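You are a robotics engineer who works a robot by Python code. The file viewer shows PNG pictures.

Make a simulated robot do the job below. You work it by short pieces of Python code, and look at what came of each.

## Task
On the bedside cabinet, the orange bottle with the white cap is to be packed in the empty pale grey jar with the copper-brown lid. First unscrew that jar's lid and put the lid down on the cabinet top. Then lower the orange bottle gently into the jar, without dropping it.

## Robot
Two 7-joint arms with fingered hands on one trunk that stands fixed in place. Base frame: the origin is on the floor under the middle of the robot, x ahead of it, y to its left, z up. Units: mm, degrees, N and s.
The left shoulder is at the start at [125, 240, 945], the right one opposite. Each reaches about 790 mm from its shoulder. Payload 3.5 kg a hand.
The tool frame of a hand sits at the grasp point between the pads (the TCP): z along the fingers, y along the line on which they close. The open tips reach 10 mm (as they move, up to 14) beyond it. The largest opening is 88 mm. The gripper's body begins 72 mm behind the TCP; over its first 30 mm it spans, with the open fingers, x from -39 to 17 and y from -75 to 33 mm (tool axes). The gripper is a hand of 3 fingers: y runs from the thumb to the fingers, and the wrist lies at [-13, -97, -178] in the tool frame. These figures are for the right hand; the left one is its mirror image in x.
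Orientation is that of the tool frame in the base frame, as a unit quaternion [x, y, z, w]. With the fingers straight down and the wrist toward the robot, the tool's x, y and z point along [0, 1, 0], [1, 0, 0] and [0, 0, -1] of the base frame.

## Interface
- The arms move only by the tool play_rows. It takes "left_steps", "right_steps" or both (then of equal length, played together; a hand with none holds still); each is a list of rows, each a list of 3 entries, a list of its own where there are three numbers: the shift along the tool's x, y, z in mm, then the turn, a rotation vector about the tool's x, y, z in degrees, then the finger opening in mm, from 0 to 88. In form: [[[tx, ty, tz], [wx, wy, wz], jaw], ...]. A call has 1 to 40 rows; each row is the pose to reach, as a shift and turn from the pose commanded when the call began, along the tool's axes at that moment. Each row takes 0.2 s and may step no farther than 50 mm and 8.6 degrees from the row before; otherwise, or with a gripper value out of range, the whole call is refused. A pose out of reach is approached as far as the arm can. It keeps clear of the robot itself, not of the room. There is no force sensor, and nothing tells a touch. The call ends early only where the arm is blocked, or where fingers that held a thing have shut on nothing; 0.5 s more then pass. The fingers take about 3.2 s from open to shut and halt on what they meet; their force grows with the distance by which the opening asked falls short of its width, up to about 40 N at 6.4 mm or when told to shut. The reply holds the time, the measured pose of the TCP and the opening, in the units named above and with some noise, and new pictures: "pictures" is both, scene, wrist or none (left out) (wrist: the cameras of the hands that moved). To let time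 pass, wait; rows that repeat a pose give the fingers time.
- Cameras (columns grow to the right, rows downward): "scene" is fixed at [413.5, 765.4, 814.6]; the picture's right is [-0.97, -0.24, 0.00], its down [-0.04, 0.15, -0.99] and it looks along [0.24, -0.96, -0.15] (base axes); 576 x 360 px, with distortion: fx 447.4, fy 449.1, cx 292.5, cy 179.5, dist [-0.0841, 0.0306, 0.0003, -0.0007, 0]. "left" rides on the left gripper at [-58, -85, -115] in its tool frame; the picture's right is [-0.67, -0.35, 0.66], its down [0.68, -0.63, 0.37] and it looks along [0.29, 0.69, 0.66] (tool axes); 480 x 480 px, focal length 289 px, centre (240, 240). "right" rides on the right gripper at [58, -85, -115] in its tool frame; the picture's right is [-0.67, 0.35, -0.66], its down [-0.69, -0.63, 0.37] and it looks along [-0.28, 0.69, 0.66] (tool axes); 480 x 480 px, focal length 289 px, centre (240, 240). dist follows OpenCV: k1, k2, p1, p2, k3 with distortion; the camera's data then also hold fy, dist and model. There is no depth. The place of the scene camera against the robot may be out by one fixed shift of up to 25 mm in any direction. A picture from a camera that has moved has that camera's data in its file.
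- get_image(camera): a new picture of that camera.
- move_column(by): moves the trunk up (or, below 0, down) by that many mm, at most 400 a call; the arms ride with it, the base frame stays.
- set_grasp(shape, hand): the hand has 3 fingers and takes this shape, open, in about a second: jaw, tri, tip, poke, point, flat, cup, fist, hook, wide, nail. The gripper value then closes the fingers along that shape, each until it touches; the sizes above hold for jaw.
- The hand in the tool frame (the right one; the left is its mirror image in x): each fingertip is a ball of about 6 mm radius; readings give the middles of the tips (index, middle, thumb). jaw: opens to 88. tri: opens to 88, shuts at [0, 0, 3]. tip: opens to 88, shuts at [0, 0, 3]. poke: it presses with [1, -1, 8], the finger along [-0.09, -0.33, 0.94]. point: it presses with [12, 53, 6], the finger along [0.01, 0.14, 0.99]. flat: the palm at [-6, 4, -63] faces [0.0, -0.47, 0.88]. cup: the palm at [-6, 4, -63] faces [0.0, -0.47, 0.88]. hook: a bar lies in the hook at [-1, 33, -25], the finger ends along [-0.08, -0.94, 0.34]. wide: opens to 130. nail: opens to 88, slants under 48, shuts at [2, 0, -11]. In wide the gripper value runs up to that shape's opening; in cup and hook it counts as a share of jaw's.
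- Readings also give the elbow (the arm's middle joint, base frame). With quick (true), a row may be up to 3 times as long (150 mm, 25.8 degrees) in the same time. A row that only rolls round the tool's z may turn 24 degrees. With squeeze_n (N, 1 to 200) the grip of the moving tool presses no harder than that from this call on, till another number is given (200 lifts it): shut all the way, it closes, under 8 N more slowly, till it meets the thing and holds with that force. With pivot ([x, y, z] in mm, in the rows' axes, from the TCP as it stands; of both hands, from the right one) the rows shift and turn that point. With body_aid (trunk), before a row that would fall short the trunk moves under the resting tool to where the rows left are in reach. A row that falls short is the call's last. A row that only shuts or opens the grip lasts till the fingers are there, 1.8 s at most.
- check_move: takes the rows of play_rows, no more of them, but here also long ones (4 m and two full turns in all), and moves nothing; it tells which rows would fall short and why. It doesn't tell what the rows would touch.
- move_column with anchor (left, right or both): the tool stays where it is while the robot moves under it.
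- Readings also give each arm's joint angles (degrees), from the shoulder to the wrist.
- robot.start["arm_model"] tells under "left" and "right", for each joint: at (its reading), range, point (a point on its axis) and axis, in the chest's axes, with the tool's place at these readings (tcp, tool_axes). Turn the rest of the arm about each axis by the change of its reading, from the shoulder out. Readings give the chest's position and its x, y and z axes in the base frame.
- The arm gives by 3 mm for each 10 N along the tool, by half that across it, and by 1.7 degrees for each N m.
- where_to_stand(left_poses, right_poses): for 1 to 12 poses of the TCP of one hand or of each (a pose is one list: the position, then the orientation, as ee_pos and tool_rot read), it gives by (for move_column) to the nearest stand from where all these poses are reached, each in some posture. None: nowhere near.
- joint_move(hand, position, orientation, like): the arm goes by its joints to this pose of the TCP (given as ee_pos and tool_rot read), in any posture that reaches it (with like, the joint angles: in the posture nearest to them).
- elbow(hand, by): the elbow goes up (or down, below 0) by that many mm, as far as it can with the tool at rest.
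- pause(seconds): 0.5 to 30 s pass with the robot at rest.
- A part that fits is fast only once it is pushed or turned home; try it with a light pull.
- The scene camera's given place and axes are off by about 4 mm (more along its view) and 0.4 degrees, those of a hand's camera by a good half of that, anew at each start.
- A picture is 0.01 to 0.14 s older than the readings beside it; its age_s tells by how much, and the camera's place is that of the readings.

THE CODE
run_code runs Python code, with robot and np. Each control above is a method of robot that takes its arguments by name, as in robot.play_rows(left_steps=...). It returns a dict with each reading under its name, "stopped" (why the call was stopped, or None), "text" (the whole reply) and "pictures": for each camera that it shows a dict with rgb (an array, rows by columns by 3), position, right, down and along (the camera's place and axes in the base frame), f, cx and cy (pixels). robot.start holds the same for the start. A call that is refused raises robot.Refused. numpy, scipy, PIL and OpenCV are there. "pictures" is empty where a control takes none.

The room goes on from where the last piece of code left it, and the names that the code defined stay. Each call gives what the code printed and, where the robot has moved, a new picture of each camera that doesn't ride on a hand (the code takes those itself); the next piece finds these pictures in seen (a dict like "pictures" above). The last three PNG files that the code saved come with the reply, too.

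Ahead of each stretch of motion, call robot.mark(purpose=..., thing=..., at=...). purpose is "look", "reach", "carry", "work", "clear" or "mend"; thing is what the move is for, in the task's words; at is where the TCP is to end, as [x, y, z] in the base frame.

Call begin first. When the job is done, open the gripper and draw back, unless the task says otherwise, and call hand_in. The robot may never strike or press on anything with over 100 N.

Request:
begin()

```text
The code runs in /workdir/runs/start0.
clock: 0.0
left_ee_pos: [460.1, 273.2, 857.5]
left_tool_rot: [0.707, 0.708, 0.0, 0.0]
left_grip_width: 87.8
left_shape: jaw
left_fingertips: [[-5.1, 49.2, 2.6], [9.7, 50.0, 3.2], [0.3, -50.2, 0.8]]
left_joint angles: [-7.0, 110.9, 47.6, 139.9, 102.9, -81.8, 91.8]
left_elbow: [195.0, 514.9, 1049.7]
right_ee_pos: [508.1, -93.1, 858.3]
right_tool_rot: [0.707, 0.707, -0.001, 0.001]
right_grip_width: 87.7
right_shape: jaw
right_fingertips: [[4.8, 48.8, 1.6], [-9.1, 49.9, 2.6], [0.8, -49.6, 0.8]]
right_joint angles: [115.5, 65.5, -69.7, 132.4, -147.0, 111.2, -122.8]
right_elbow: [393.1, -400.3, 1034.0]
trunk travel left (down, up): [-59.0, 396.0]
chest position: [93.0, 6.9, 959.3]
chest axes: [[0.9163, -0.0025, -0.4005], [0.0, 1.0, -0.0064], [0.4006, 0.0058, 0.9163]]
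at 0 s; pictures: scene
```

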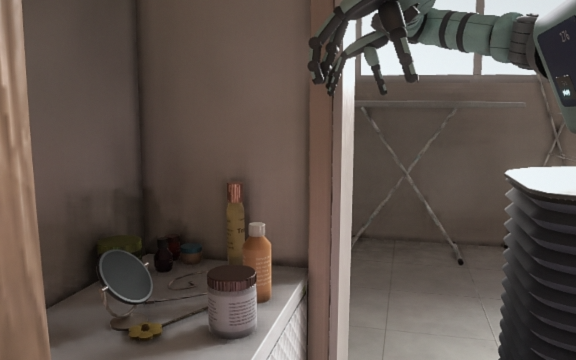

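```python
from PIL import Image
import cv2, json
print({k:v for k,v in robot.start.items() if k not in('pictures','text')})
P={}
for c in ['scene','left','right']:
    r=robot.get_image(camera=c)
    p=r['pictures'][c]; P[c]=p
    print(c,{k:v for k,v in p.items() if k!='rgb'})
    im=Image.fromarray(p['rgb']); im.resize((im.width*2,im.height*2),Image.LANCZOS).save(c+'.png')
```

```text
{'stopped': None, 'clock': 0.0, 'left_ee_pos': [460.1, 273.2, 857.5], 'left_tool_rot': [0.707, 0.708, 0.0, 0.0], 'left_grip_width': 87.8, 'left_shape': 'jaw', 'left_fingertips': [[-5.1, 49.2, 2.6], [9.7, 50.0, 3.2], [0.3, -50.2, 0.8]], 'left_joint angles': [-7.0, 110.9, 47.6, 139.9, 102.9, -81.8, 91.8], 'left_elbow': [195.0, 514.9, 1049.7], 'right_ee_pos': [508.1, -93.1, 858.3], 'right_tool_rot': [0.707, 0.707, -0.001, 0.001], 'right_grip_width': 87.7, 'right_shape': 'jaw', 'right_fingertips': [[4.8, 48.8, 1.6], [-9.1, 49.9, 2.6], [0.8, -49.6, 0.8]], 'right_joint angles': [115.5, 65.5, -69.7, 132.4, -147.0, 111.2, -122.8], 'right_elbow': [393.1, -400.3, 1034.0], 'trunk travel left (down, up)': [-59.0, 396.0], 'chest position': [93.0, 6.9, 959.3], 'chest axes': [[0.9163, -0.0025, -0.4005], [0.0, 1.0, -0.0064], [0.4006, 0.0058, 0.9163]], 'arm_model': {'left': {'at': [-6.98, 110.85, 47.64, 139.88, 102.85, -81.77, 91.83], 'range': [[-66.0, 170.0], [-23.0, 147.0], [-147.0, 147.0], [2.0, 144.0], [-164.0, 164.0], [-164.0, 164.0], [-172.0, 172.0]], 'point': [[36.6, 167.0, 0.6], [34.0, 234.3, 1.1], [34.4, 318.6, 33.7], [57.2, 508.3, 127.3], [118.3, 441.0, 158.1], [212.5, 272.5, 180.6], [260.5, 273.1, 153.7]], 'axis': [[0.0033, -0.9536, -0.3011], [0.9928, 0.0391, -0.1129], [-0.0043, -0.9326, -0.361], [0.6532, 0.2707, -0.7071], [-0.4847, 0.867, -0.1158], [-0.8594, 0.0283, -0.5106], [-0.8725, -0.0102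, 0.4884]], 'slides': [False, False, False, False, False, False, False], 'tcp': [372.9, 262.1, 56.7], 'tool_axes': [[-0.0057, 0.9999, 0.0108], [0.9153, 0.0008, 0.4029], [0.4028, 0.0122, -0.9152]]}, 'right': {'at': [115.53, 65.54, -69.69, 132.41, -147.0, 111.15, -122.82], 'range': [[-66.0, 170.0], [-23.0, 147.0], [-147.0, 147.0], [2.0, 144.0], [-164.0, 164.0], [-164.0, 164.0], [-172.0, 172.0]], 'point': [[37.5, -179.0, -1.5], [55.5, -238.1, 25.5], [109.7, -295.1, 70.0], [250.0, -405.6, 185.6], [267.5, -312.6, 201.4], [257.7, -118.5, 195.6], [305.7, -118.0, 168.7]], 'axis': [[0.0015, -0.957, 0.29], [0.4342, -0.2606, -0.8623], [0.5998, -0.6306, 0.4926], [-0.6405, -0.0094, 0.7679], [-0.0504, 0.9983, -0.0299], [0.0786, 0.4789, -0.8744], [0.8724, 0.009, -0.4887]], 'slides': [False, False, False, False, False, False, False], 'tcp': [417.9, -103.8, 71.9], 'tool_axes': [[-0.0044, 0.9999, 0.0104], [0.9154, -0.0001, 0.4026], [0.4026, 0.0113, -0.9153]]}}}
scene {'position': array([413.5, 765.4, 814.6]), 'right': array([-0.9704, -0.2415,  0.    ]), 'down': array([-0.0372,  0.1496, -0.9881]), 'along': array([ 0.2386, -0.9588, -0.1541]), 'f': 447.4, 'cx': 292.5, 'cy': 179.5, 'fy': 449.1, 'dist': array([-0.0841,  0.0306,  0.0003, -0.0007,  0.    ]), 'model': 'radial', 'age_s': 0.114}
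left {'position': array([376.1, 215.9, 972.2]), 'right': array([-0.3486, -0.6691, -0.6563]), 'down': array([-0.6297,  0.6859, -0.3648]), 'along': array([ 0.6943,  0.2861, -0.6604]), 'f': 289.2, 'cx': 240.0, 'cy': 240.0, 'age_s': 0.033}
right {'position': array([423.5, -34.4, 971.5]), 'right': array([ 0.3502, -0.668 ,  0.6565]), 'down': array([-0.6294, -0.687 , -0.3631]), 'along': array([ 0.6936, -0.2861, -0.6611]), 'f': 289.2, 'cx': 240.0, 'cy': 240.0, 'age_s': 0.026}
at 0 s; pictures: scene.png, left.png, right.png
```

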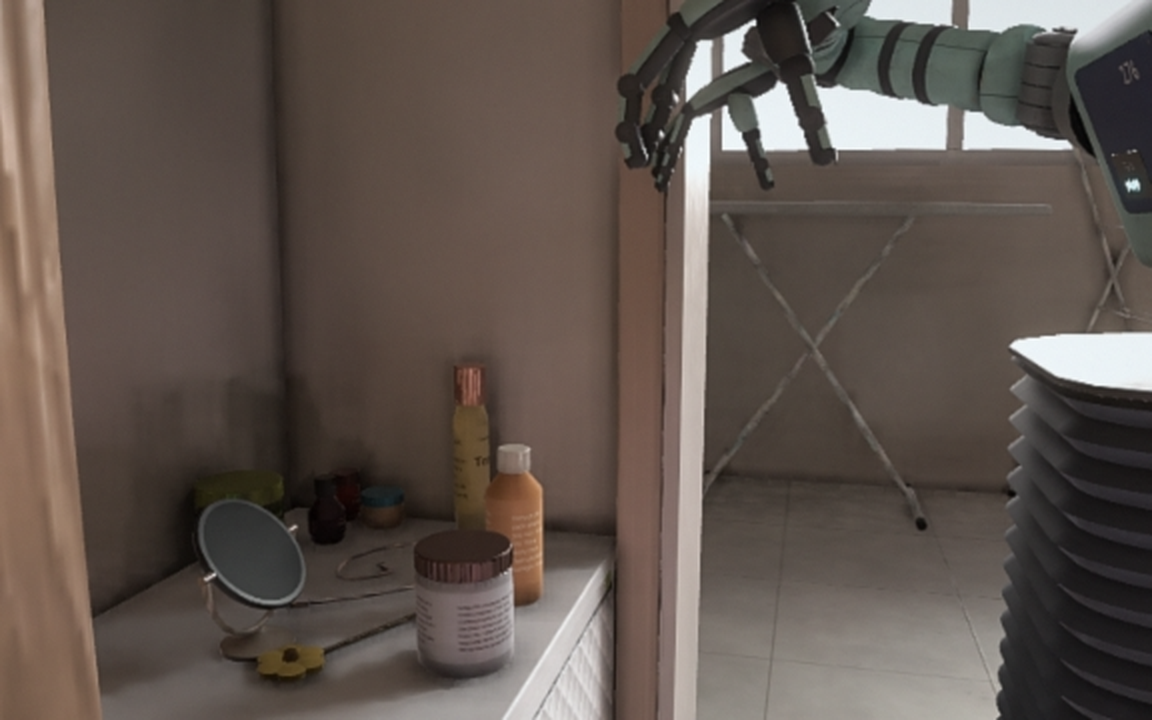

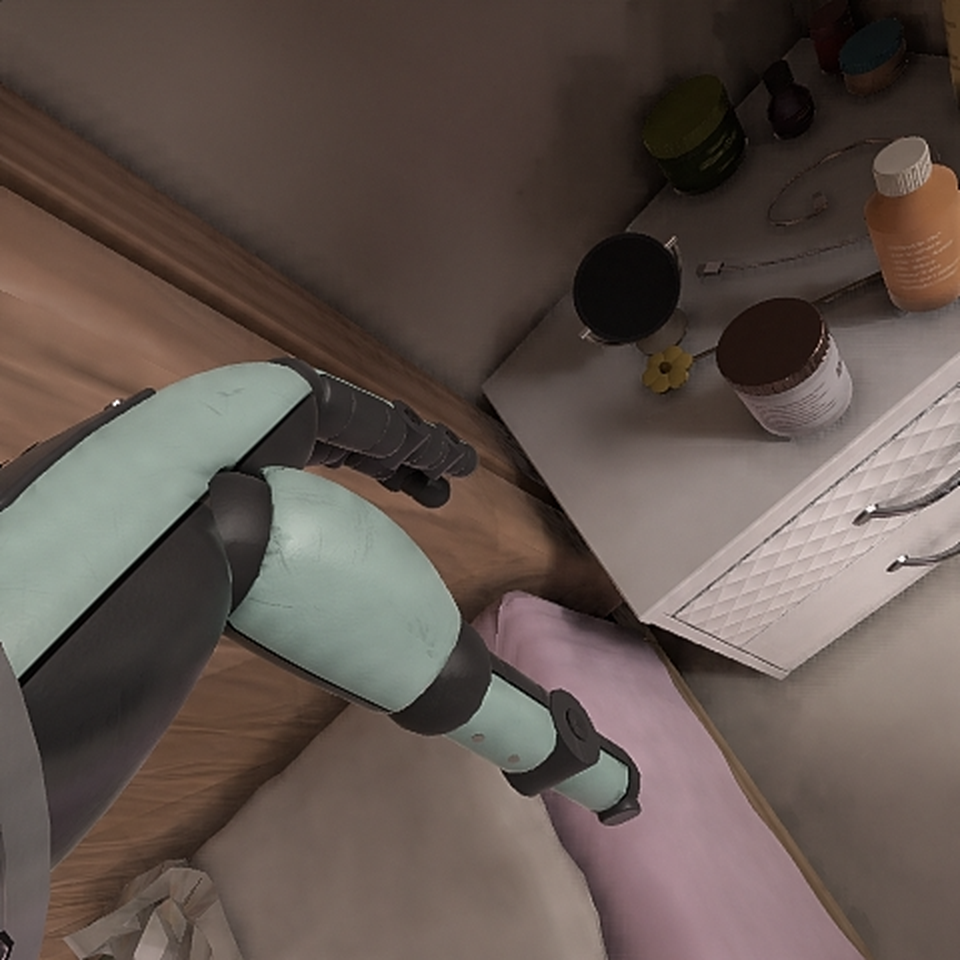

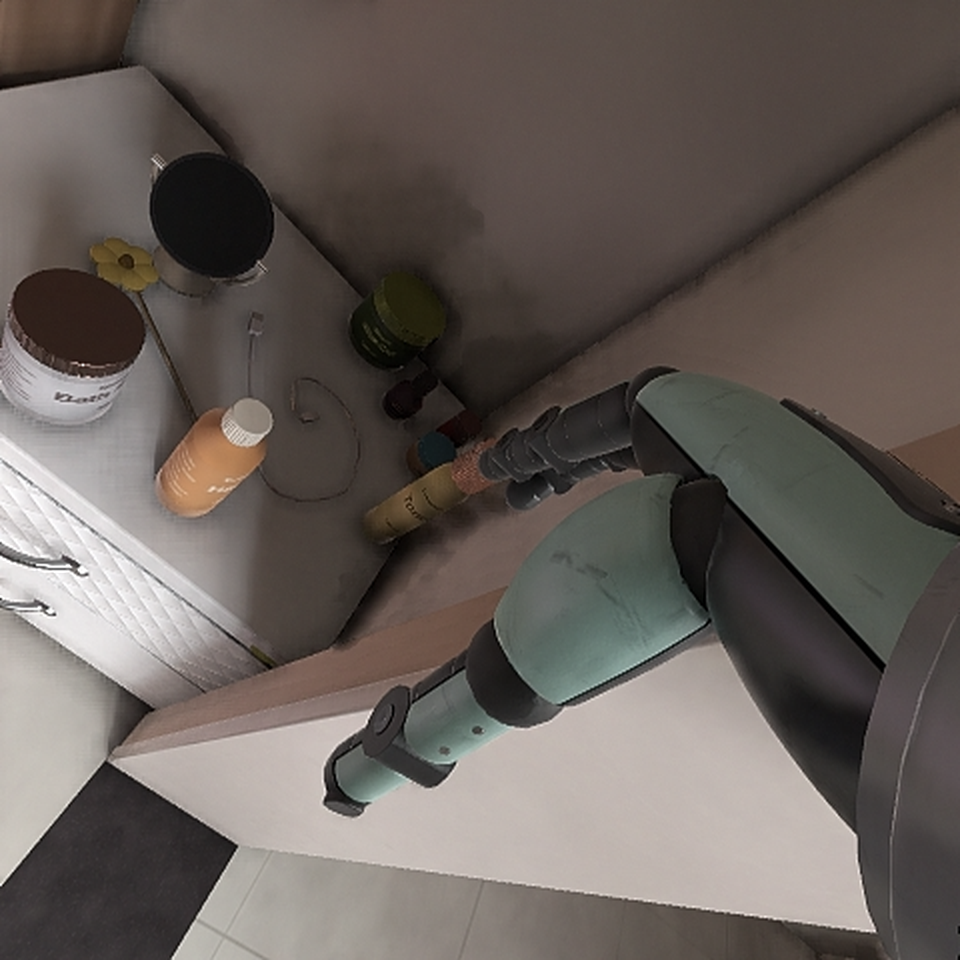

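```python
from scipy.spatial.transform import Rotation as R
from PIL import ImageDraw
def ray(p,u,v):
    if 'dist' in p and p.get('dist') is not None:
        K=np.array([[p['f'],0,p['cx']],[0,p.get('fy',p['f']),p['cy']],[0,0,1]])
        x,y=cv2.undistortPoints(np.array([[[u,v]]],float),K,np.array(p['dist']))[0,0]
    else:
        x=(u-p['cx'])/p['f']; y=(v-p['cy'])/p['f']
    d=np.array(p['along'])+x*np.array(p['right'])+y*np.array(p['down'])
    return np.array(p['position'],float),d/np.linalg.norm(d)
def proj(p,X):
    X=np.atleast_2d(X)-np.array(p['position'])
    z=X@np.array(p['along']); x=X@np.array(p['right'])/z; y=X@np.array(p['down'])/z
    if p.get('dist') is not None:
        k1,k2,p1,p2,k3=p['dist']; r2=x*x+y*y; s=1+k1*r2+k2*r2**2+k3*r2**3
        x,y=x*s+2*p1*x*y+p2*(r2+2*x*x), y*s+p1*(r2+2*y*y)+2*p2*x*y
    return np.stack([p['cx']+p['f']*x,p['cy']+p.get('fy',p['f'])*y],1)
def tri(*rs):
    A=np.zeros((3,3));b=np.zeros(3)
    for o,d in rs:
        M=np.eye(3)-np.outer(d,d);A+=M;b+=M@o
    X=np.linalg.solve(A,b)
    return X.round(1),[round(float(np.linalg.norm(np.cross(X-o,d))),1) for o,d in rs]
def onz(p,u,v,z):
    o,d=ray(p,u,v);return o+d*(z-o[2])/d[2]
def crop(p,box,s,name,gain=1.0,curves=[],grid=10,gamma=1.0):
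    a=p['rgb'].astype(float)/255
    a=np.clip((a*gain)**gamma,0,1)
    im=Image.fromarray((a*255).astype(np.uint8)).crop(box); im=im.resize((im.width*s,im.height*s),Image.BICUBIC)
    d=ImageDraw.Draw(im)
    if grid:
        for u in range((box[0]//grid+1)*grid,box[2],grid):
            d.line([((u-box[0]+.5)*s,0),((u-box[0]+.5)*s,8)],fill='yellow'); d.text(((u-box[0]+.5)*s-8,10),str(u),fill='yellow')
        for v in range((box[1]//grid+1)*grid,box[3],grid):
            d.line([(0,(v-box[1]+.5)*s),(8,(v-box[1]+.5)*s)],fill='yellow'); d.text((10,(v-box[1]+.5)*s-5),str(v),fill='yellow')
    for c in curves:
        uv=(proj(p,c)-np.array(box[:2])+.5)*s
        for q in uv: d.ellipse([q[0]-1,q[1]-1,q[0]+1,q[1]+1],fill='cyan')
    im.save(name)
def circ(c,r,n=60):
    t=np.linspace(0,2*np.pi,n,endpoint=False);return np.array(c)+np.stack([r*np.cos(t),r*np.sin(t),0*t],1)
crop(P['scene'],(180,200,310,350),7,'a.png',1.3,gamma=.8)
crop(P['left'],(340,55,480,230),6,'b.png',1.3,gamma=.8)
crop(P['right'],(0,120,150,270),7,'c.png',1.3,gamma=.8)
S,L,Rr=P['scene'],P['left'],P['right']
print('lid',tri(ray(S,232,273),ray(L,386,171),ray(Rr,39,158)))
print('cap',tri(ray(S,257,224),ray(L,451,78),ray(Rr,126,208)))
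```

```text
lid (array([679.7, 117.5, 555.9]), [4.4, 3.3, 1.3])
cap (array([681. , -12.6, 606. ]), [6.1, 4.3, 1.8])
at 0 s; pictures: a.png, b.png, c.png
```

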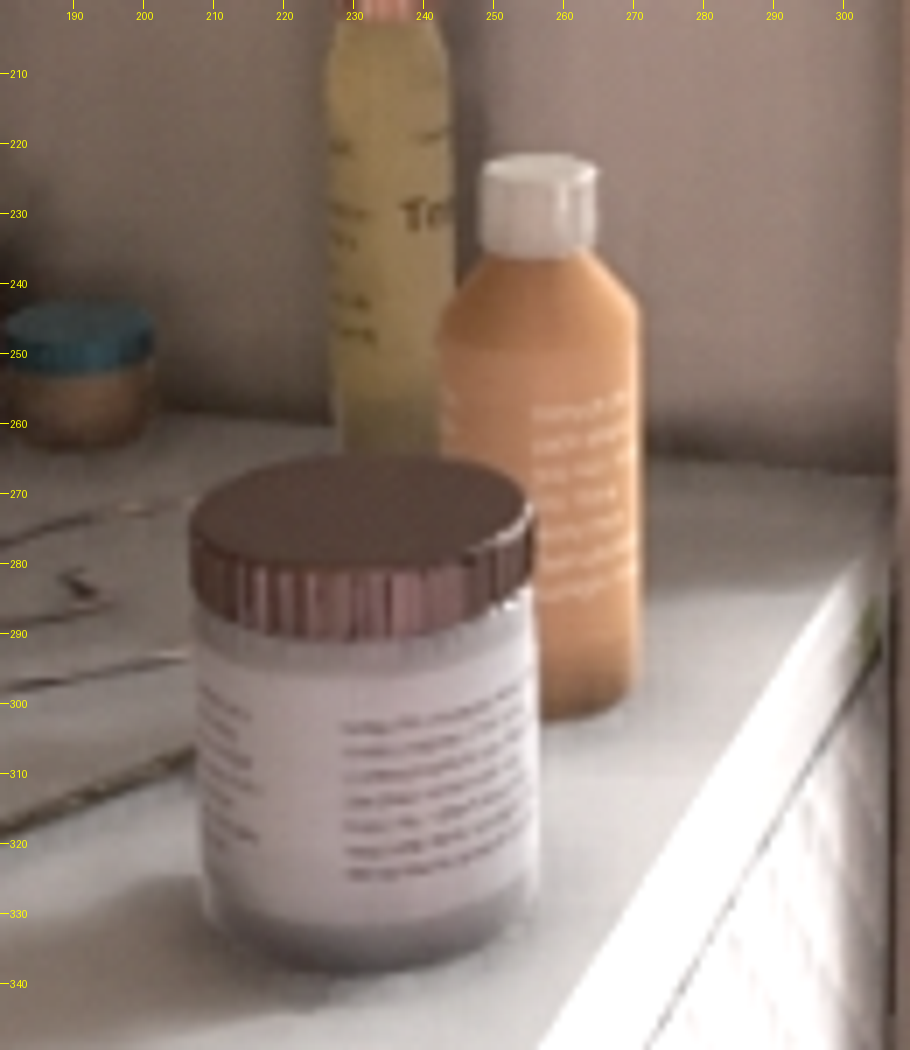

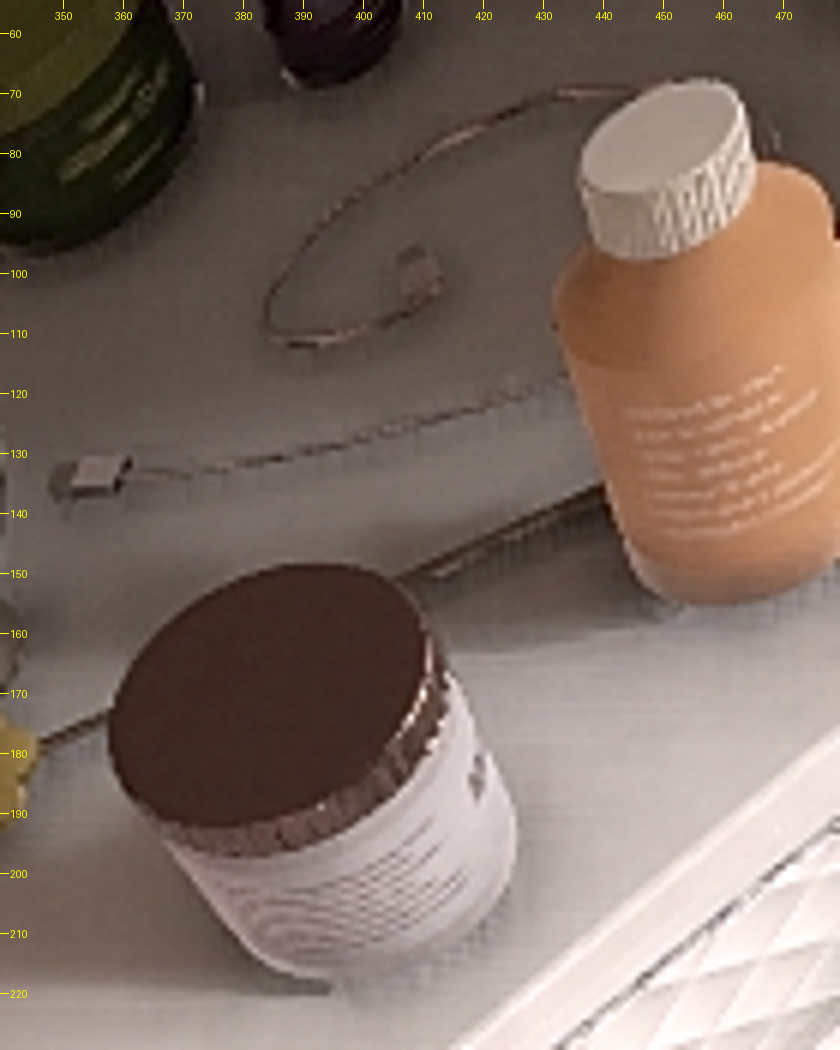

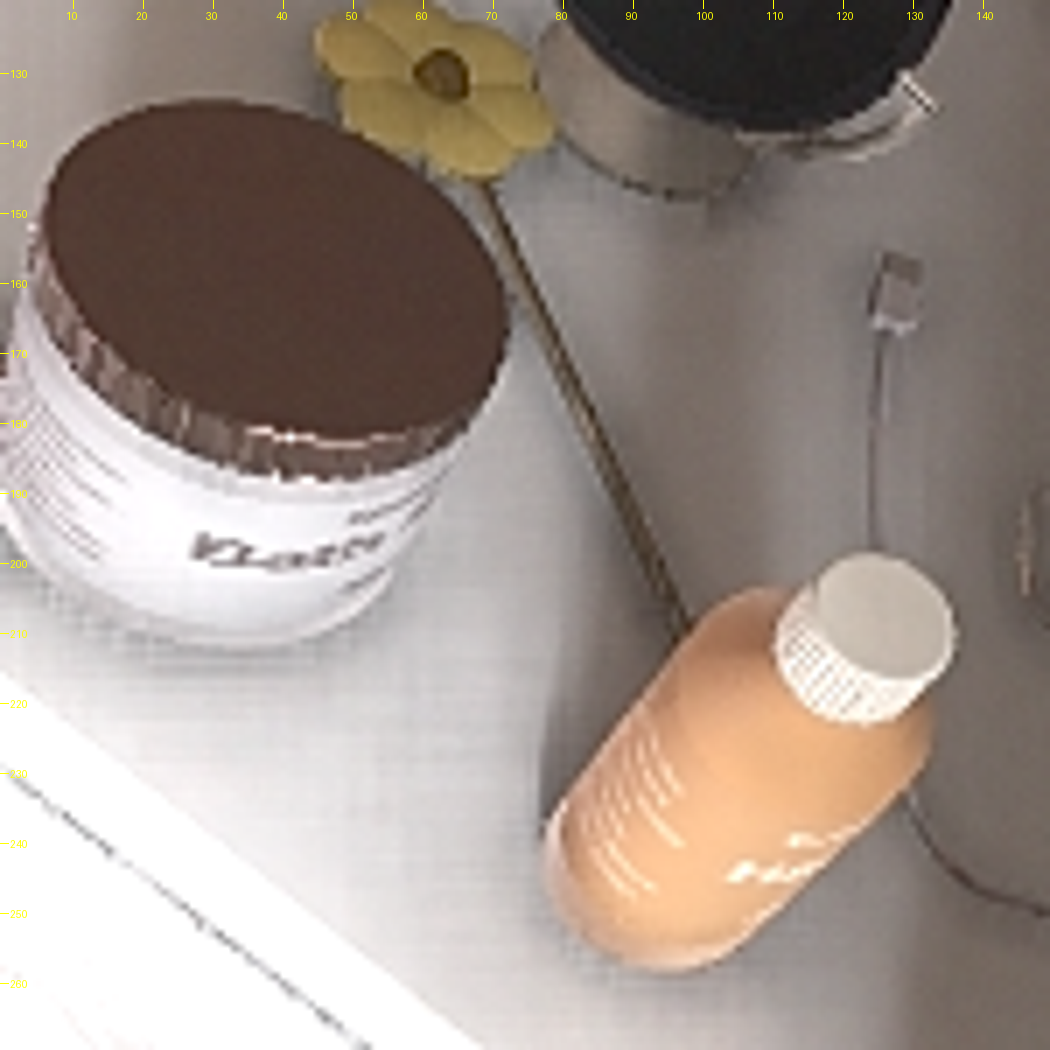

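```python
print('lid',tri(ray(L,385,170.5),ray(Rr,39,157.8)))
print('cap',tri(ray(L,450,77.3),ray(Rr,126,207.5)))
print('flower',tri(ray(L,333,184),ray(Rr,62.7,130.3)),tri(ray(L,333,184),ray(Rr,62.7,130.3),ray(S,145,327)))
print('plug',tri(ray(L,356,133),ray(Rr,127.5,162)))
print('backleft corner',tri(ray(L,241,193),ray(Rr,71,32.5)))
print('mirror',tri(ray(L,313,144),ray(Rr,106,107)),tri(ray(L,313,144),ray(Rr,106,107),ray(S,125,276)))
print('tonic top',tri(ray(S,235,184),ray(Rr,245,228)))
for z in (465,470,475):
    print(z,'L corners',onz(L,241,193,z).round(),onz(L,321,310,z).round(),onz(L,479,177,z).round(),onz(L,403,19,z).round(),'R',onz(Rr,0,216,z).round(),onz(Rr,140,332,z).round(),onz(Rr,168,322,z).round(),onz(Rr,0,45,z).round(),onz(Rr,193,262,z).round())
cv=[circ([680,117,556],37),circ([680,117,540],37),circ([680,117,470],36),circ([681,-12,606],15),circ([681,-12,470],26)]
crop(P['scene'],(180,200,310,350),7,'a.png',1.3,cv,gamma=.8)
crop(P['left'],(340,55,480,230),6,'b.png',1.3,cv,gamma=.8)
crop(P['right'],(0,120,150,270),7,'c.png',1.3,cv,gamma=.8)
```

```text
lid (array([680.9, 117.9, 559.7]), [1.7, 1.7])
cap (array([683.4, -11.7, 609.6]), [1.7, 1.7])
flower (array([818.6, 176.5, 465.4]), [2.3, 2.3]) (array([811.2, 174.8, 471. ]), [4.9, 1.6, 4.5])
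plug (array([876.4,  64.7, 466.5]), [3.3, 3.3])
backleft corner (array([1048.7,  361.5,  456.2]), [4.7, 4.7])
mirror (array([867.2, 148.7, 543.9]), [2.8, 2.8]) (array([861.8, 147.7, 544.8]), [5.9, 0.8, 6.0])
tonic top (array([ 782.9, -169.3,  651.9]), [4.1, 4.1])
465 L corners [1045.  361.  465.] [618. 360. 465.] [621.  28. 465.] [1037. -199.  465.] R [620. 106. 465.] [ 611. -173.  465.] [ 657. -206.  465.] [860. 351. 465.] [ 798. -181.  465.]
470 L corners [1038.  359.  470.] [615. 358. 470.] [619.  30. 470.] [1030. -195.  470.] R [618. 104. 470.] [ 610. -171.  470.] [ 655. -204.  470.] [855. 347. 470.] [ 795. -179.  470.]
475 L corners [1032.  358.  475.] [613. 357. 475.] [617.  32. 475.] [1024. -191.  475.] R [616. 103. 475.] [ 608. -170.  475.] [ 653. -203.  475.] [851. 343. 475.] [ 791. -178.  475.]
at 0 s; pictures: a.png, b.png, c.png
```

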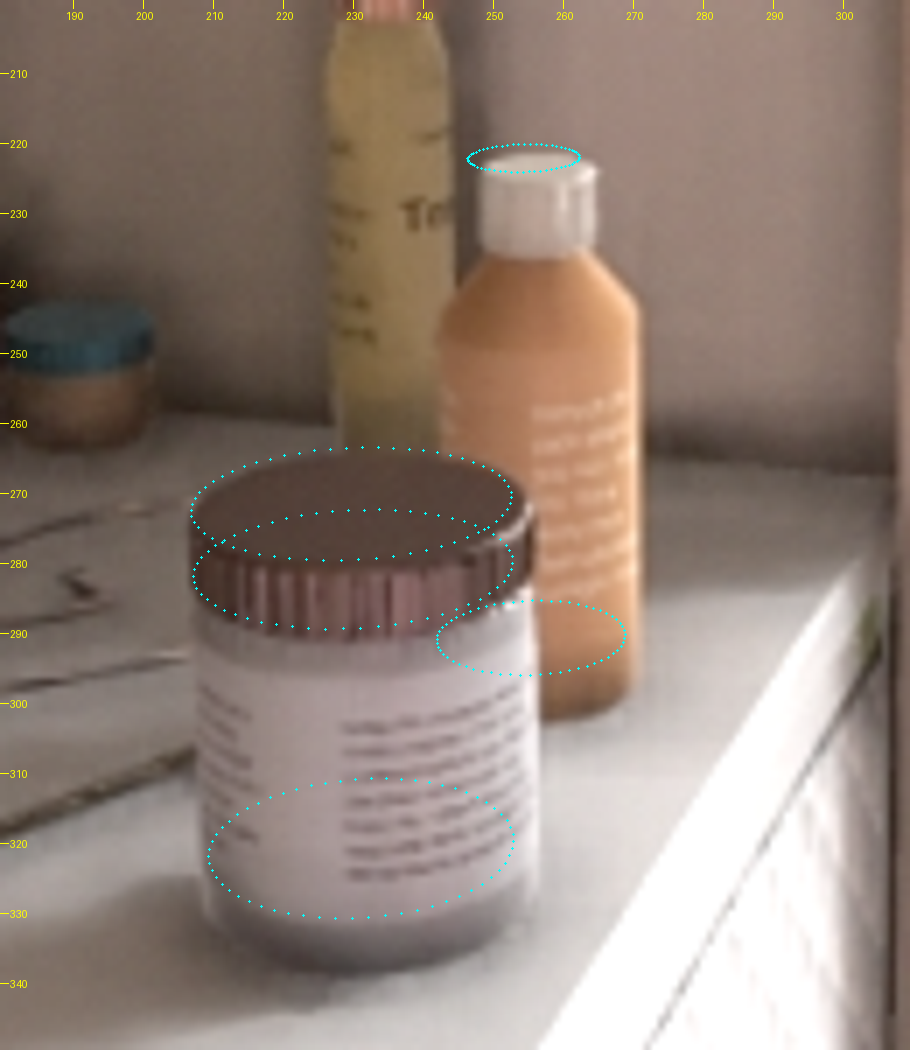

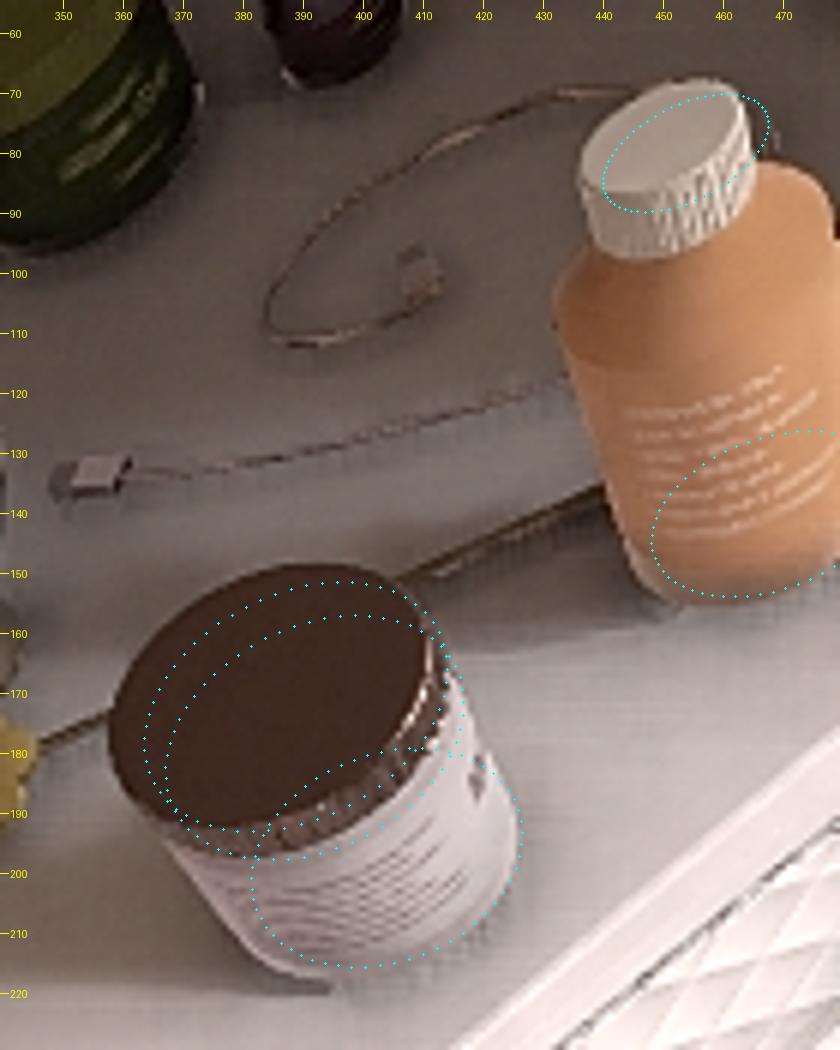

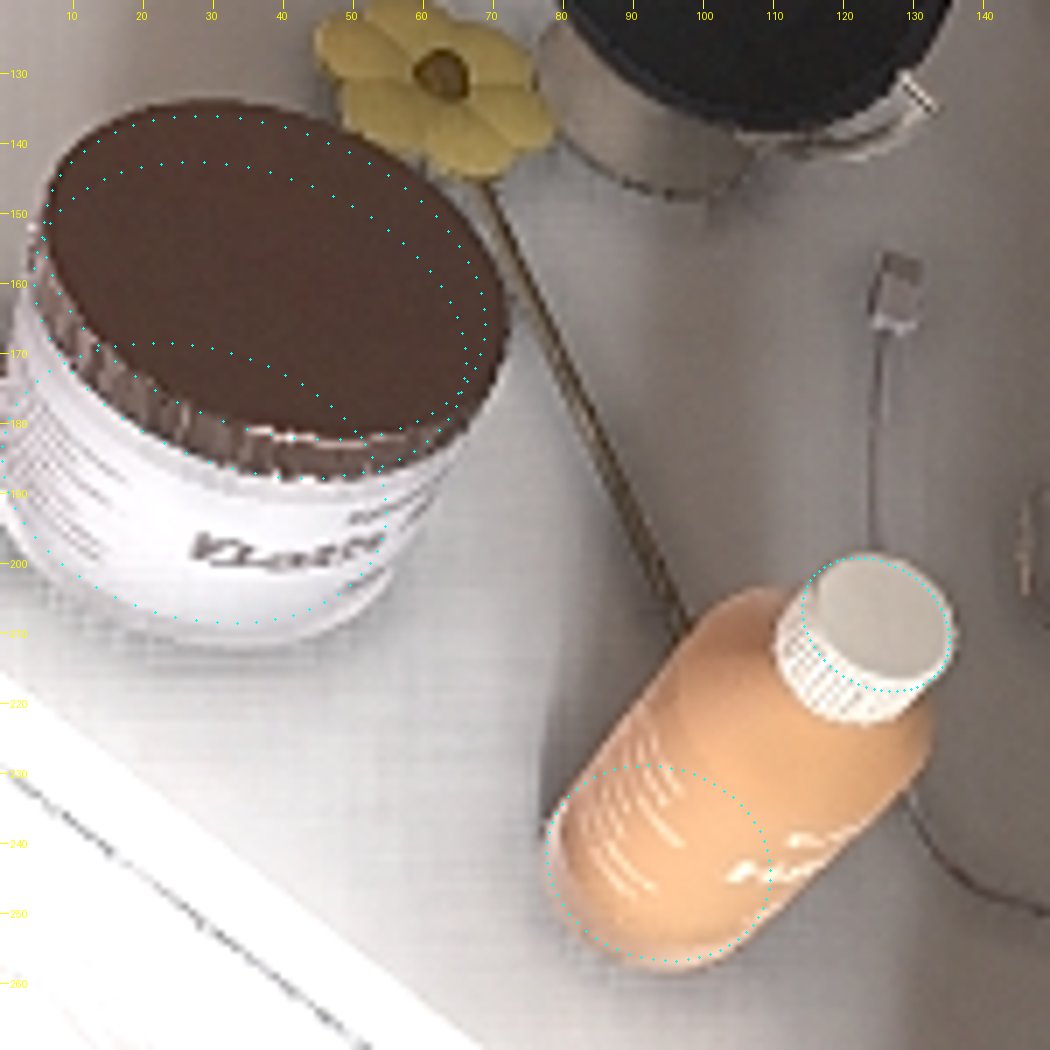

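```python
print('frame floor',onz(Rr,55,380,0).round(),onz(Rr,118,423,0).round(),onz(Rr,75,355,0).round())
def Rdown(h):  # fingers down, tool y heading h
    c,s=np.cos(np.radians(h)),np.sin(np.radians(h))
    y=np.array([c,s,0]);z=np.array([0,0,-1.]);return R.from_matrix(np.stack([np.cross(y,z),y,z],1))
def Rside(hand,h,pitch):
    c,s=np.cos(np.radians(h)),np.sin(np.radians(h));p=np.radians(pitch)
    z=np.array([c*np.cos(p),s*np.cos(p),-np.sin(p)]); y=np.array([s,-c,0])*(1 if hand=='right' else -1)
    return R.from_matrix(np.stack([np.cross(y,z),y,z],1))
def pose(p,r): return [float(v) for v in p]+[float(v) for v in r.as_quat()]
def wts(**k):
    try: r=robot.where_to_stand(**k); return r['text']
    except robot.Refused as e: return 'REF '+str(e)
for h in (10,30,45):
    for pt in (0,15,30):
        print('R side',h,pt,wts(right_poses=[pose([681,118,503],Rside('right',h,pt))]))
for h in range(-150,151,30):
    print('top',h,'L:',wts(left_poses=[pose([681,118,553],Rdown(h))]),'| R:',wts(right_poses=[pose([681,118,553],Rdown(h))]))
crop(S,(295,0,445,110),7,'a.png',1.4,gamma=.7)
```

```text
frame floor [ 551. -182.    0.] [ 546. -400.    0.] [ 624. -181.    0.]
R side 10 0 by: None
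R side 10 15 by: None
R side 10 30 by: None
R side 30 0 by: None
R side 30 15 by: None
R side 30 30 by: None
R side 45 0 by: None
R side 45 15 by: None
R side 45 30 by: None
top -150 L: by: None | R: by: None
top -120 L: by: None | R: by: None
top -90 L: by: None | R: by: None
top -60 L: by: None | R: by: None
top -30 L: by: 0.0 | R: by: None
top 0 L: by: 0.0 | R: by: None
top 30 L: by: 0.0 | R: by: None
top 60 L: by: None | R: by: None
top 90 L: by: None | R: by: None
top 120 L: by: None | R: by: None
top 150 L: by: None | R: by: None
at 0 s; pictures: scene, a.png
```

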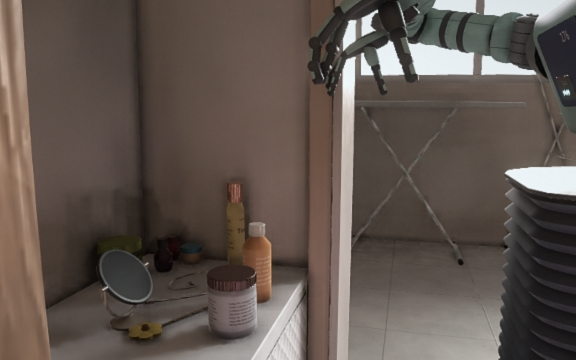

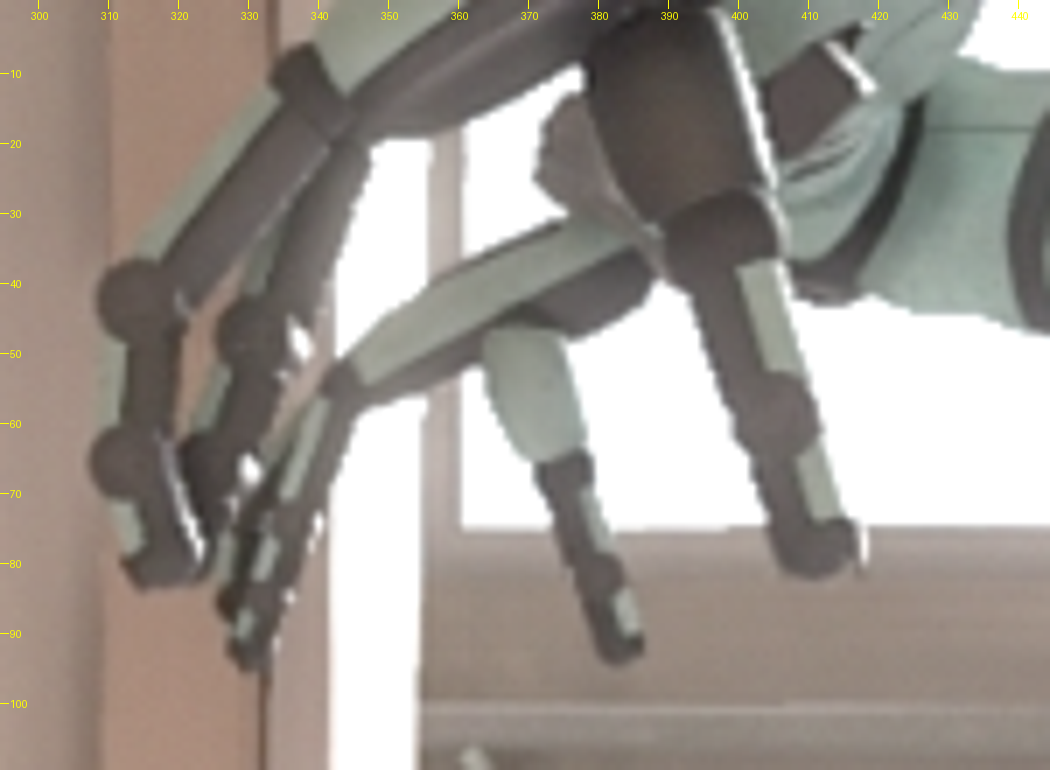

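```python
from scipy.optimize import least_squares
AM=robot.start['arm_model']; st=robot.start
def fk(hand,q,chest=None,pts=False):
    m=AM[hand]; cp,ca=chest if chest is not None else (st['chest position'],st['chest axes'])
    Rm=np.array(ca).T; t=np.array(cp,float); out=[]
    for i in range(7):
        p=np.array(m['point'][i]);a=np.array(m['axis'][i]);a=a/np.linalg.norm(a)
        out.append(Rm@p+t)
        Ri=cv2.Rodrigues(a*np.radians(q[i]-m['at'][i]))[0]
        t=t+Rm@(p-Ri@p);Rm=Rm@Ri
    X=Rm@np.array(m['tcp'])+t; T=Rm@np.array(m['tool_axes']).T
    return (X,T,np.array(out)) if pts else (X,T)
def ik(hand,p,r,q0,chest=None):
    rg=np.array(AM[hand]['range']);Rt=r.as_matrix();q0=np.clip(q0,rg[:,0]+.1,rg[:,1]-.1)
    def f(q):
        X,T=fk(hand,q,chest);return np.r_[X-p,200*cv2.Rodrigues(T@Rt.T)[0].ravel(),0.01*(q-q0)]
    s=least_squares(f,q0,bounds=(rg[:,0],rg[:,1]),max_nfev=60)
    return s.x,np.linalg.norm(s.fun[:6])
for h in('left','right'): print(fk(h,st[h+'_joint angles'],pts=True)[2].round())
for h in (-90,-60,-45,-30,0):
    print('L side',h,[wts(left_poses=[pose([681,118,503],Rside('left',h,pt))]) for pt in (0,15,30,45)])
for h in (45,60,75):
    print('R side',h,[wts(right_poses=[pose([681,118,510],Rside('right',h,pt))]) for pt in (0,15,30,45)])
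for xy in ([681,118],[660,90],[660,70],[682,-12]):
    print('R top',xy,[(h,wts(right_poses=[pose(xy+[553],Rdown(h))])) for h in (-30,0,15,30,45,60,90)])
print('bottle',[(h,wts(right_poses=[pose([682,-12,600],Rdown(h))])) for h in (-30,0,15,30,45,60,90)])
print('bottle in jar',[(h,wts(right_poses=[pose([681,118,605],Rdown(h))])) for h in (-30,0,15,30,45,60,90)])
print('bottle L',[(h,wts(left_poses=[pose([682,-12,600],Rdown(h))])) for h in (-60,-30,-15,0,15,30)])
for x in range(680,800,10): print(x,wts(left_poses=[pose([x,240,553],Rdown(0))]),end='; ')
```

```text
[[ 127.  174.  944.]
 [ 125.  241.  945.]
 [ 138.  326.  974.]
 [ 197.  516. 1050.]
 [ 265.  448. 1054.]
 [ 360.  280. 1038.]
 [ 393.  280.  994.]]
[[ 127. -172.  944.]
 [ 154. -231.  962.]
 [ 222. -288.  981.]
 [ 397. -398. 1032.]
 [ 419. -305. 1039.]
 [ 408. -111. 1036.]
 [ 441. -111.  992.]]
L side -90 ['by: None', 'by: None', 'by: None', 'by: None']
L side -60 ['by: None', 'by: None', 'by: 0.0', 'by: 0.0']
L side -45 ['by: None', 'by: 0.0', 'by: 0.0', 'by: 0.0']
L side -30 ['by: None', 'by: 0.0', 'by: 0.0', 'by: 0.0']
L side 0 ['by: None', 'by: None', 'by: None', 'by: None']
R side 45 ['by: None', 'by: None', 'by: None', 'by: None']
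R side 60 ['by: None', 'by: None', 'by: None', 'by: None']
R side 75 ['by: None', 'by: None', 'by: None', 'by: None']
R top [681, 118] [(-30, 'by: None'), (0, 'by: None'), (15, 'by: None'), (30, 'by: None'), (45, 'by: None'), (60, 'by: None'), (90, 'by: None')]
R top [660, 90] [(-30, 'by: None'), (0, 'by: None'), (15, 'by: 0.0'), (30, 'by: 0.0'), (45, 'by: 0.0'), (60, 'by: None'), (90, 'by: None')]
R top [660, 70] [(-30, 'by: None'), (0, 'by: 0.0'), (15, 'by: 0.0'), (30, 'by: 0.0'), (45, 'by: 0.0'), (60, 'by: None'), (90, 'by: None')]
R top [682, -12] [(-30, 'by: 0.0'), (0, 'by: 0.0'), (15, 'by: 0.0'), (30, 'by: 0.0'), (45, 'by: 0.0'), (60, 'by: 0.0'), (90, 'by: None')]
bottle [(-30, 'by: 0.0'), (0, 'by: 0.0'), (15, 'by: 0.0'), (30, 'by: 0.0'), (45, 'by: 0.0'), (60, 'by: 0.0'), (90, 'by: None')]
bottle in jar [(-30, 'by: None'), (0, 'by: None'), (15, 'by: None'), (30, 'by: None'), (45, 'by: None'), (60, 'by: None'), (90, 'by: None')]
bottle L [(-60, 'by: None'), (-30, 'by: 0.0'), (-15, 'by: 0.0'), (0, 'by: 0.0'), (15, 'by: 0.0'), (30, 'by: None')]
680 by: 0.0; 690 by: 0.0; 700 by: 0.0; 710 by: 0.0; 720 by: 0.0; 730 by: 0.0; 740 by: None; 750 by: None; 760 by: None; 770 by: None; 780 by: None; 790 by: None;
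at 0 s; pictures: scene
```

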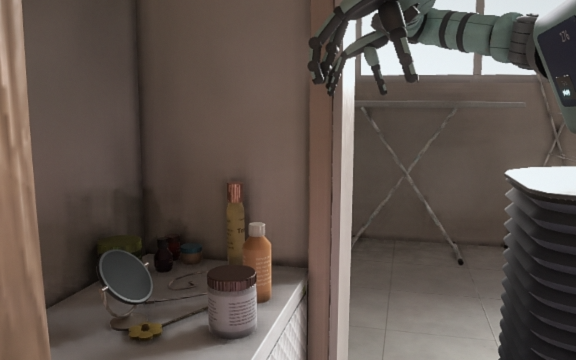

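```python
cmd={h:(np.array(st[h+'_ee_pos']),R.from_quat(st[h+'_tool_rot'])) for h in('left','right')}
def row(hand,p,r,g):
    p0,r0=cmd[hand];return [r0.inv().apply(np.array(p,float)-p0).tolist(),np.degrees((r0.inv()*r).as_rotvec()).tolist(),float(g)]
def chk(hand,wps):
    try: return robot.check_move(**{hand+'_steps':[row(hand,p,r,80) for p,r in wps]})['text']
    except robot.Refused as e: return 'REF '+str(e)
print(chk('right',[([681,118,553],Rdown(30))]))
print(chk('right',[([681,118,505],Rside('right',45,30))]))
print(chk('left',[([681,118,553],Rdown(-30)),([681,118,553],Rdown(-60)),([681,118,553],Rdown(-90))]))
for dz in (0,-59):
  ch=(np.array(st['chest position'])+[0,0,dz],st['chest axes'])
  for hand in('left','right'):
    print(dz,hand,[(h,round(ik(hand,np.array([681,118,553]),Rdown(h),np.array(st[hand+'_joint angles']),ch)[1],1)) for h in range(-120,121,15)])
  print([(h,pt,round(ik('right',np.array([681,118,505]),Rside('right',h,pt),np.array(st['right_joint angles']),ch)[1],1)) for h in (30,45,60) for pt in (15,30,45)])
```

```text
every row is in reach
right fingertips at the last pose, as now bent (base frame): [[719.0, 147.0, 551.0], [727.0, 135.0, 550.0], [636.0, 93.0, 552.0]]
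right hand would fall short: row 1 (row 1: the arm would meet the robot's body; short by 220.0 mm and 37.0 degrees; the last pose is in reach with the trunk moved by -50.0 mm; with body_aid the robot looks for a place from which the rows are in reach)
right fingertips at the last pose, as now bent (base frame): [[717.0, 86.0, 509.0], [713.0, 81.0, 496.0], [645.0, 154.0, 505.0]]
every row is in reach
left fingertips at the last pose, as now bent (base frame): [[675.0, 68.0, 552.0], [689.0, 67.0, 551.0], [680.0, 167.0, 553.0]]
0 left [(-120, np.float64(192.8)), (-105, np.float64(181.7)), (-90, np.float64(171.5)), (-75, np.float64(162.8)), (-60, np.float64(156.3)), (-45, np.float64(152.7)), (-30, np.float64(152.2)), (-15, np.float64(154.9)), (0, np.float64(160.5)), (15, np.float64(168.6)), (30, np.float64(178.4)), (45, np.float64(189.3)), (60, np.float64(200.4)), (75, np.float64(211.2)), (90, np.float64(220.8)), (105, np.float64(230.0)), (120, np.float64(239.1))]
0 right [(-120, np.float64(113.8)), (-105, np.float64(103.9)), (-90, np.float64(91.3)), (-75, np.float64(76.6)), (-60, np.float64(60.7)), (-45, np.float64(44.2)), (-30, np.float64(28.1)), (-15, np.float64(13.5)), (0, np.float64(1.8)), (15, np.float64(0.0)), (30, np.float64(0.0)), (45, np.float64(9.3)), (60, np.float64(34.9)), (75, np.float64(61.9)), (90, np.float64(36.3)), (105, np.float64(52.7)), (120, np.float64(69.0))]
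[(30, 15, np.float64(34.8)), (30, 30, np.float64(22.0)), (30, 45, np.float64(20.6)), (45, 15, np.float64(32.5)), (45, 30, np.float64(2.5)), (45, 45, np.float64(0.4)), (60, 15, np.float64(9.1)), (60, 30, np.float64(15.2)), (60, 45, np.float64(0.0))]
-59 left [(-120, np.float64(164.1)), (-105, np.float64(151.4)), (-90, np.float64(139.4)), (-75, np.float64(129.1)), (-60, np.float64(121.3)), (-45, np.float64(116.8)), (-30, np.float64(116.2)), (-15, np.float64(119.5)), (0, np.float64(126.3)), (15, np.float64(135.9)), (30, np.float64(147.4)), (45, np.float64(160.0)), (60, np.float64(172.7)), (75, np.float64(184.9)), (90, np.float64(195.9)), (105, np.float64(206.5)), (120, np.float64(217.7))]
-59 right [(-120, np.float64(102.5)), (-105, np.float64(92.1)), (-90, np.float64(79.0)), (-75, np.float64(63.7)), (-60, np.float64(47.1)), (-45, np.float64(30.0)), (-30, np.float64(13.4)), (-15, np.float64(0.0)), (0, np.float64(0.0)), (15, np.float64(0.0)), (30, np.float64(0.0)), (45, np.float64(1.2)), (60, np.float64(29.6)), (75, np.float64(58.4)), (90, np.float64(21.9)), (105, np.float64(38.9)), (120, np.float64(55.8))]
[(30, 15, np.float64(4.9)), (30, 30, np.float64(0.0)), (30, 45, np.float64(0.0)), (45, 15, np.float64(28.0)), (45, 30, np.float64(0.0)), (45, 45, np.float64(0.0)), (60, 15, np.float64(0.0)), (60, 30, np.float64(25.2)), (60, 45, np.float64(0.0))]
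at 0 s; pictures: scene
```

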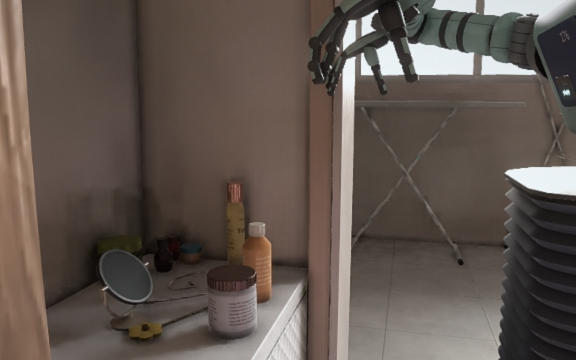

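```python
robot.mark(purpose='reach',thing='pale grey jar',at=[508,-93,800])
r=robot.move_column(by=-58); print(r['text']); last=r
def sync(r):
    for h in('left','right'): cmd[h]=(np.array(r[h+'_ee_pos']),R.from_quat(r[h+'_tool_rot']))
sync(r)
def snap(cs=('left','right'),s=2):
    o={}
    for c in cs:
        p=robot.get_image(camera=c)['pictures'][c];o[c]=p
        h,w=p['rgb'].shape[:2];crop(p,(0,0,w,h),s,c+'.png',1.2,grid=40,gamma=.8)
    return o
P1=snap()
```

```text
clock: 1.3
left_ee_pos: [460.0, 273.4, 799.8]
left_tool_rot: [0.707, 0.707, -0.001, 0.001]
left_grip_width: 87.8
left_shape: jaw
left_fingertips: [[-5.1, 49.2, 2.6], [9.7, 50.0, 3.2], [0.3, -50.2, 0.8]]
left_joint angles: [-9.1, 104.0, 67.0, 144.2, 113.1, -94.8, 95.5]
left_elbow: [216.4, 527.0, 943.9]
right_ee_pos: [506.8, -93.5, 801.8]
right_tool_rot: [0.707, 0.707, -0.001, 0.002]
right_grip_width: 87.7
right_shape: jaw
right_fingertips: [[4.8, 48.8, 1.6], [-9.1, 49.9, 2.6], [0.8, -49.6, 0.8]]
right_joint angles: [135.2, 69.9, -77.0, 137.7, -138.5, 109.3, -116.5]
right_elbow: [411.9, -400.5, 993.3]
trunk travel left (down, up): [-1.0, 454.0]
chest position: [128.2, 5.1, 885.6]
chest axes: [[0.8577, -0.0032, -0.5142], [0.0, 1.0, -0.0062], [0.5142, 0.0053, 0.8577]]
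at 1 s; pictures: scene, left.png, right.png
```

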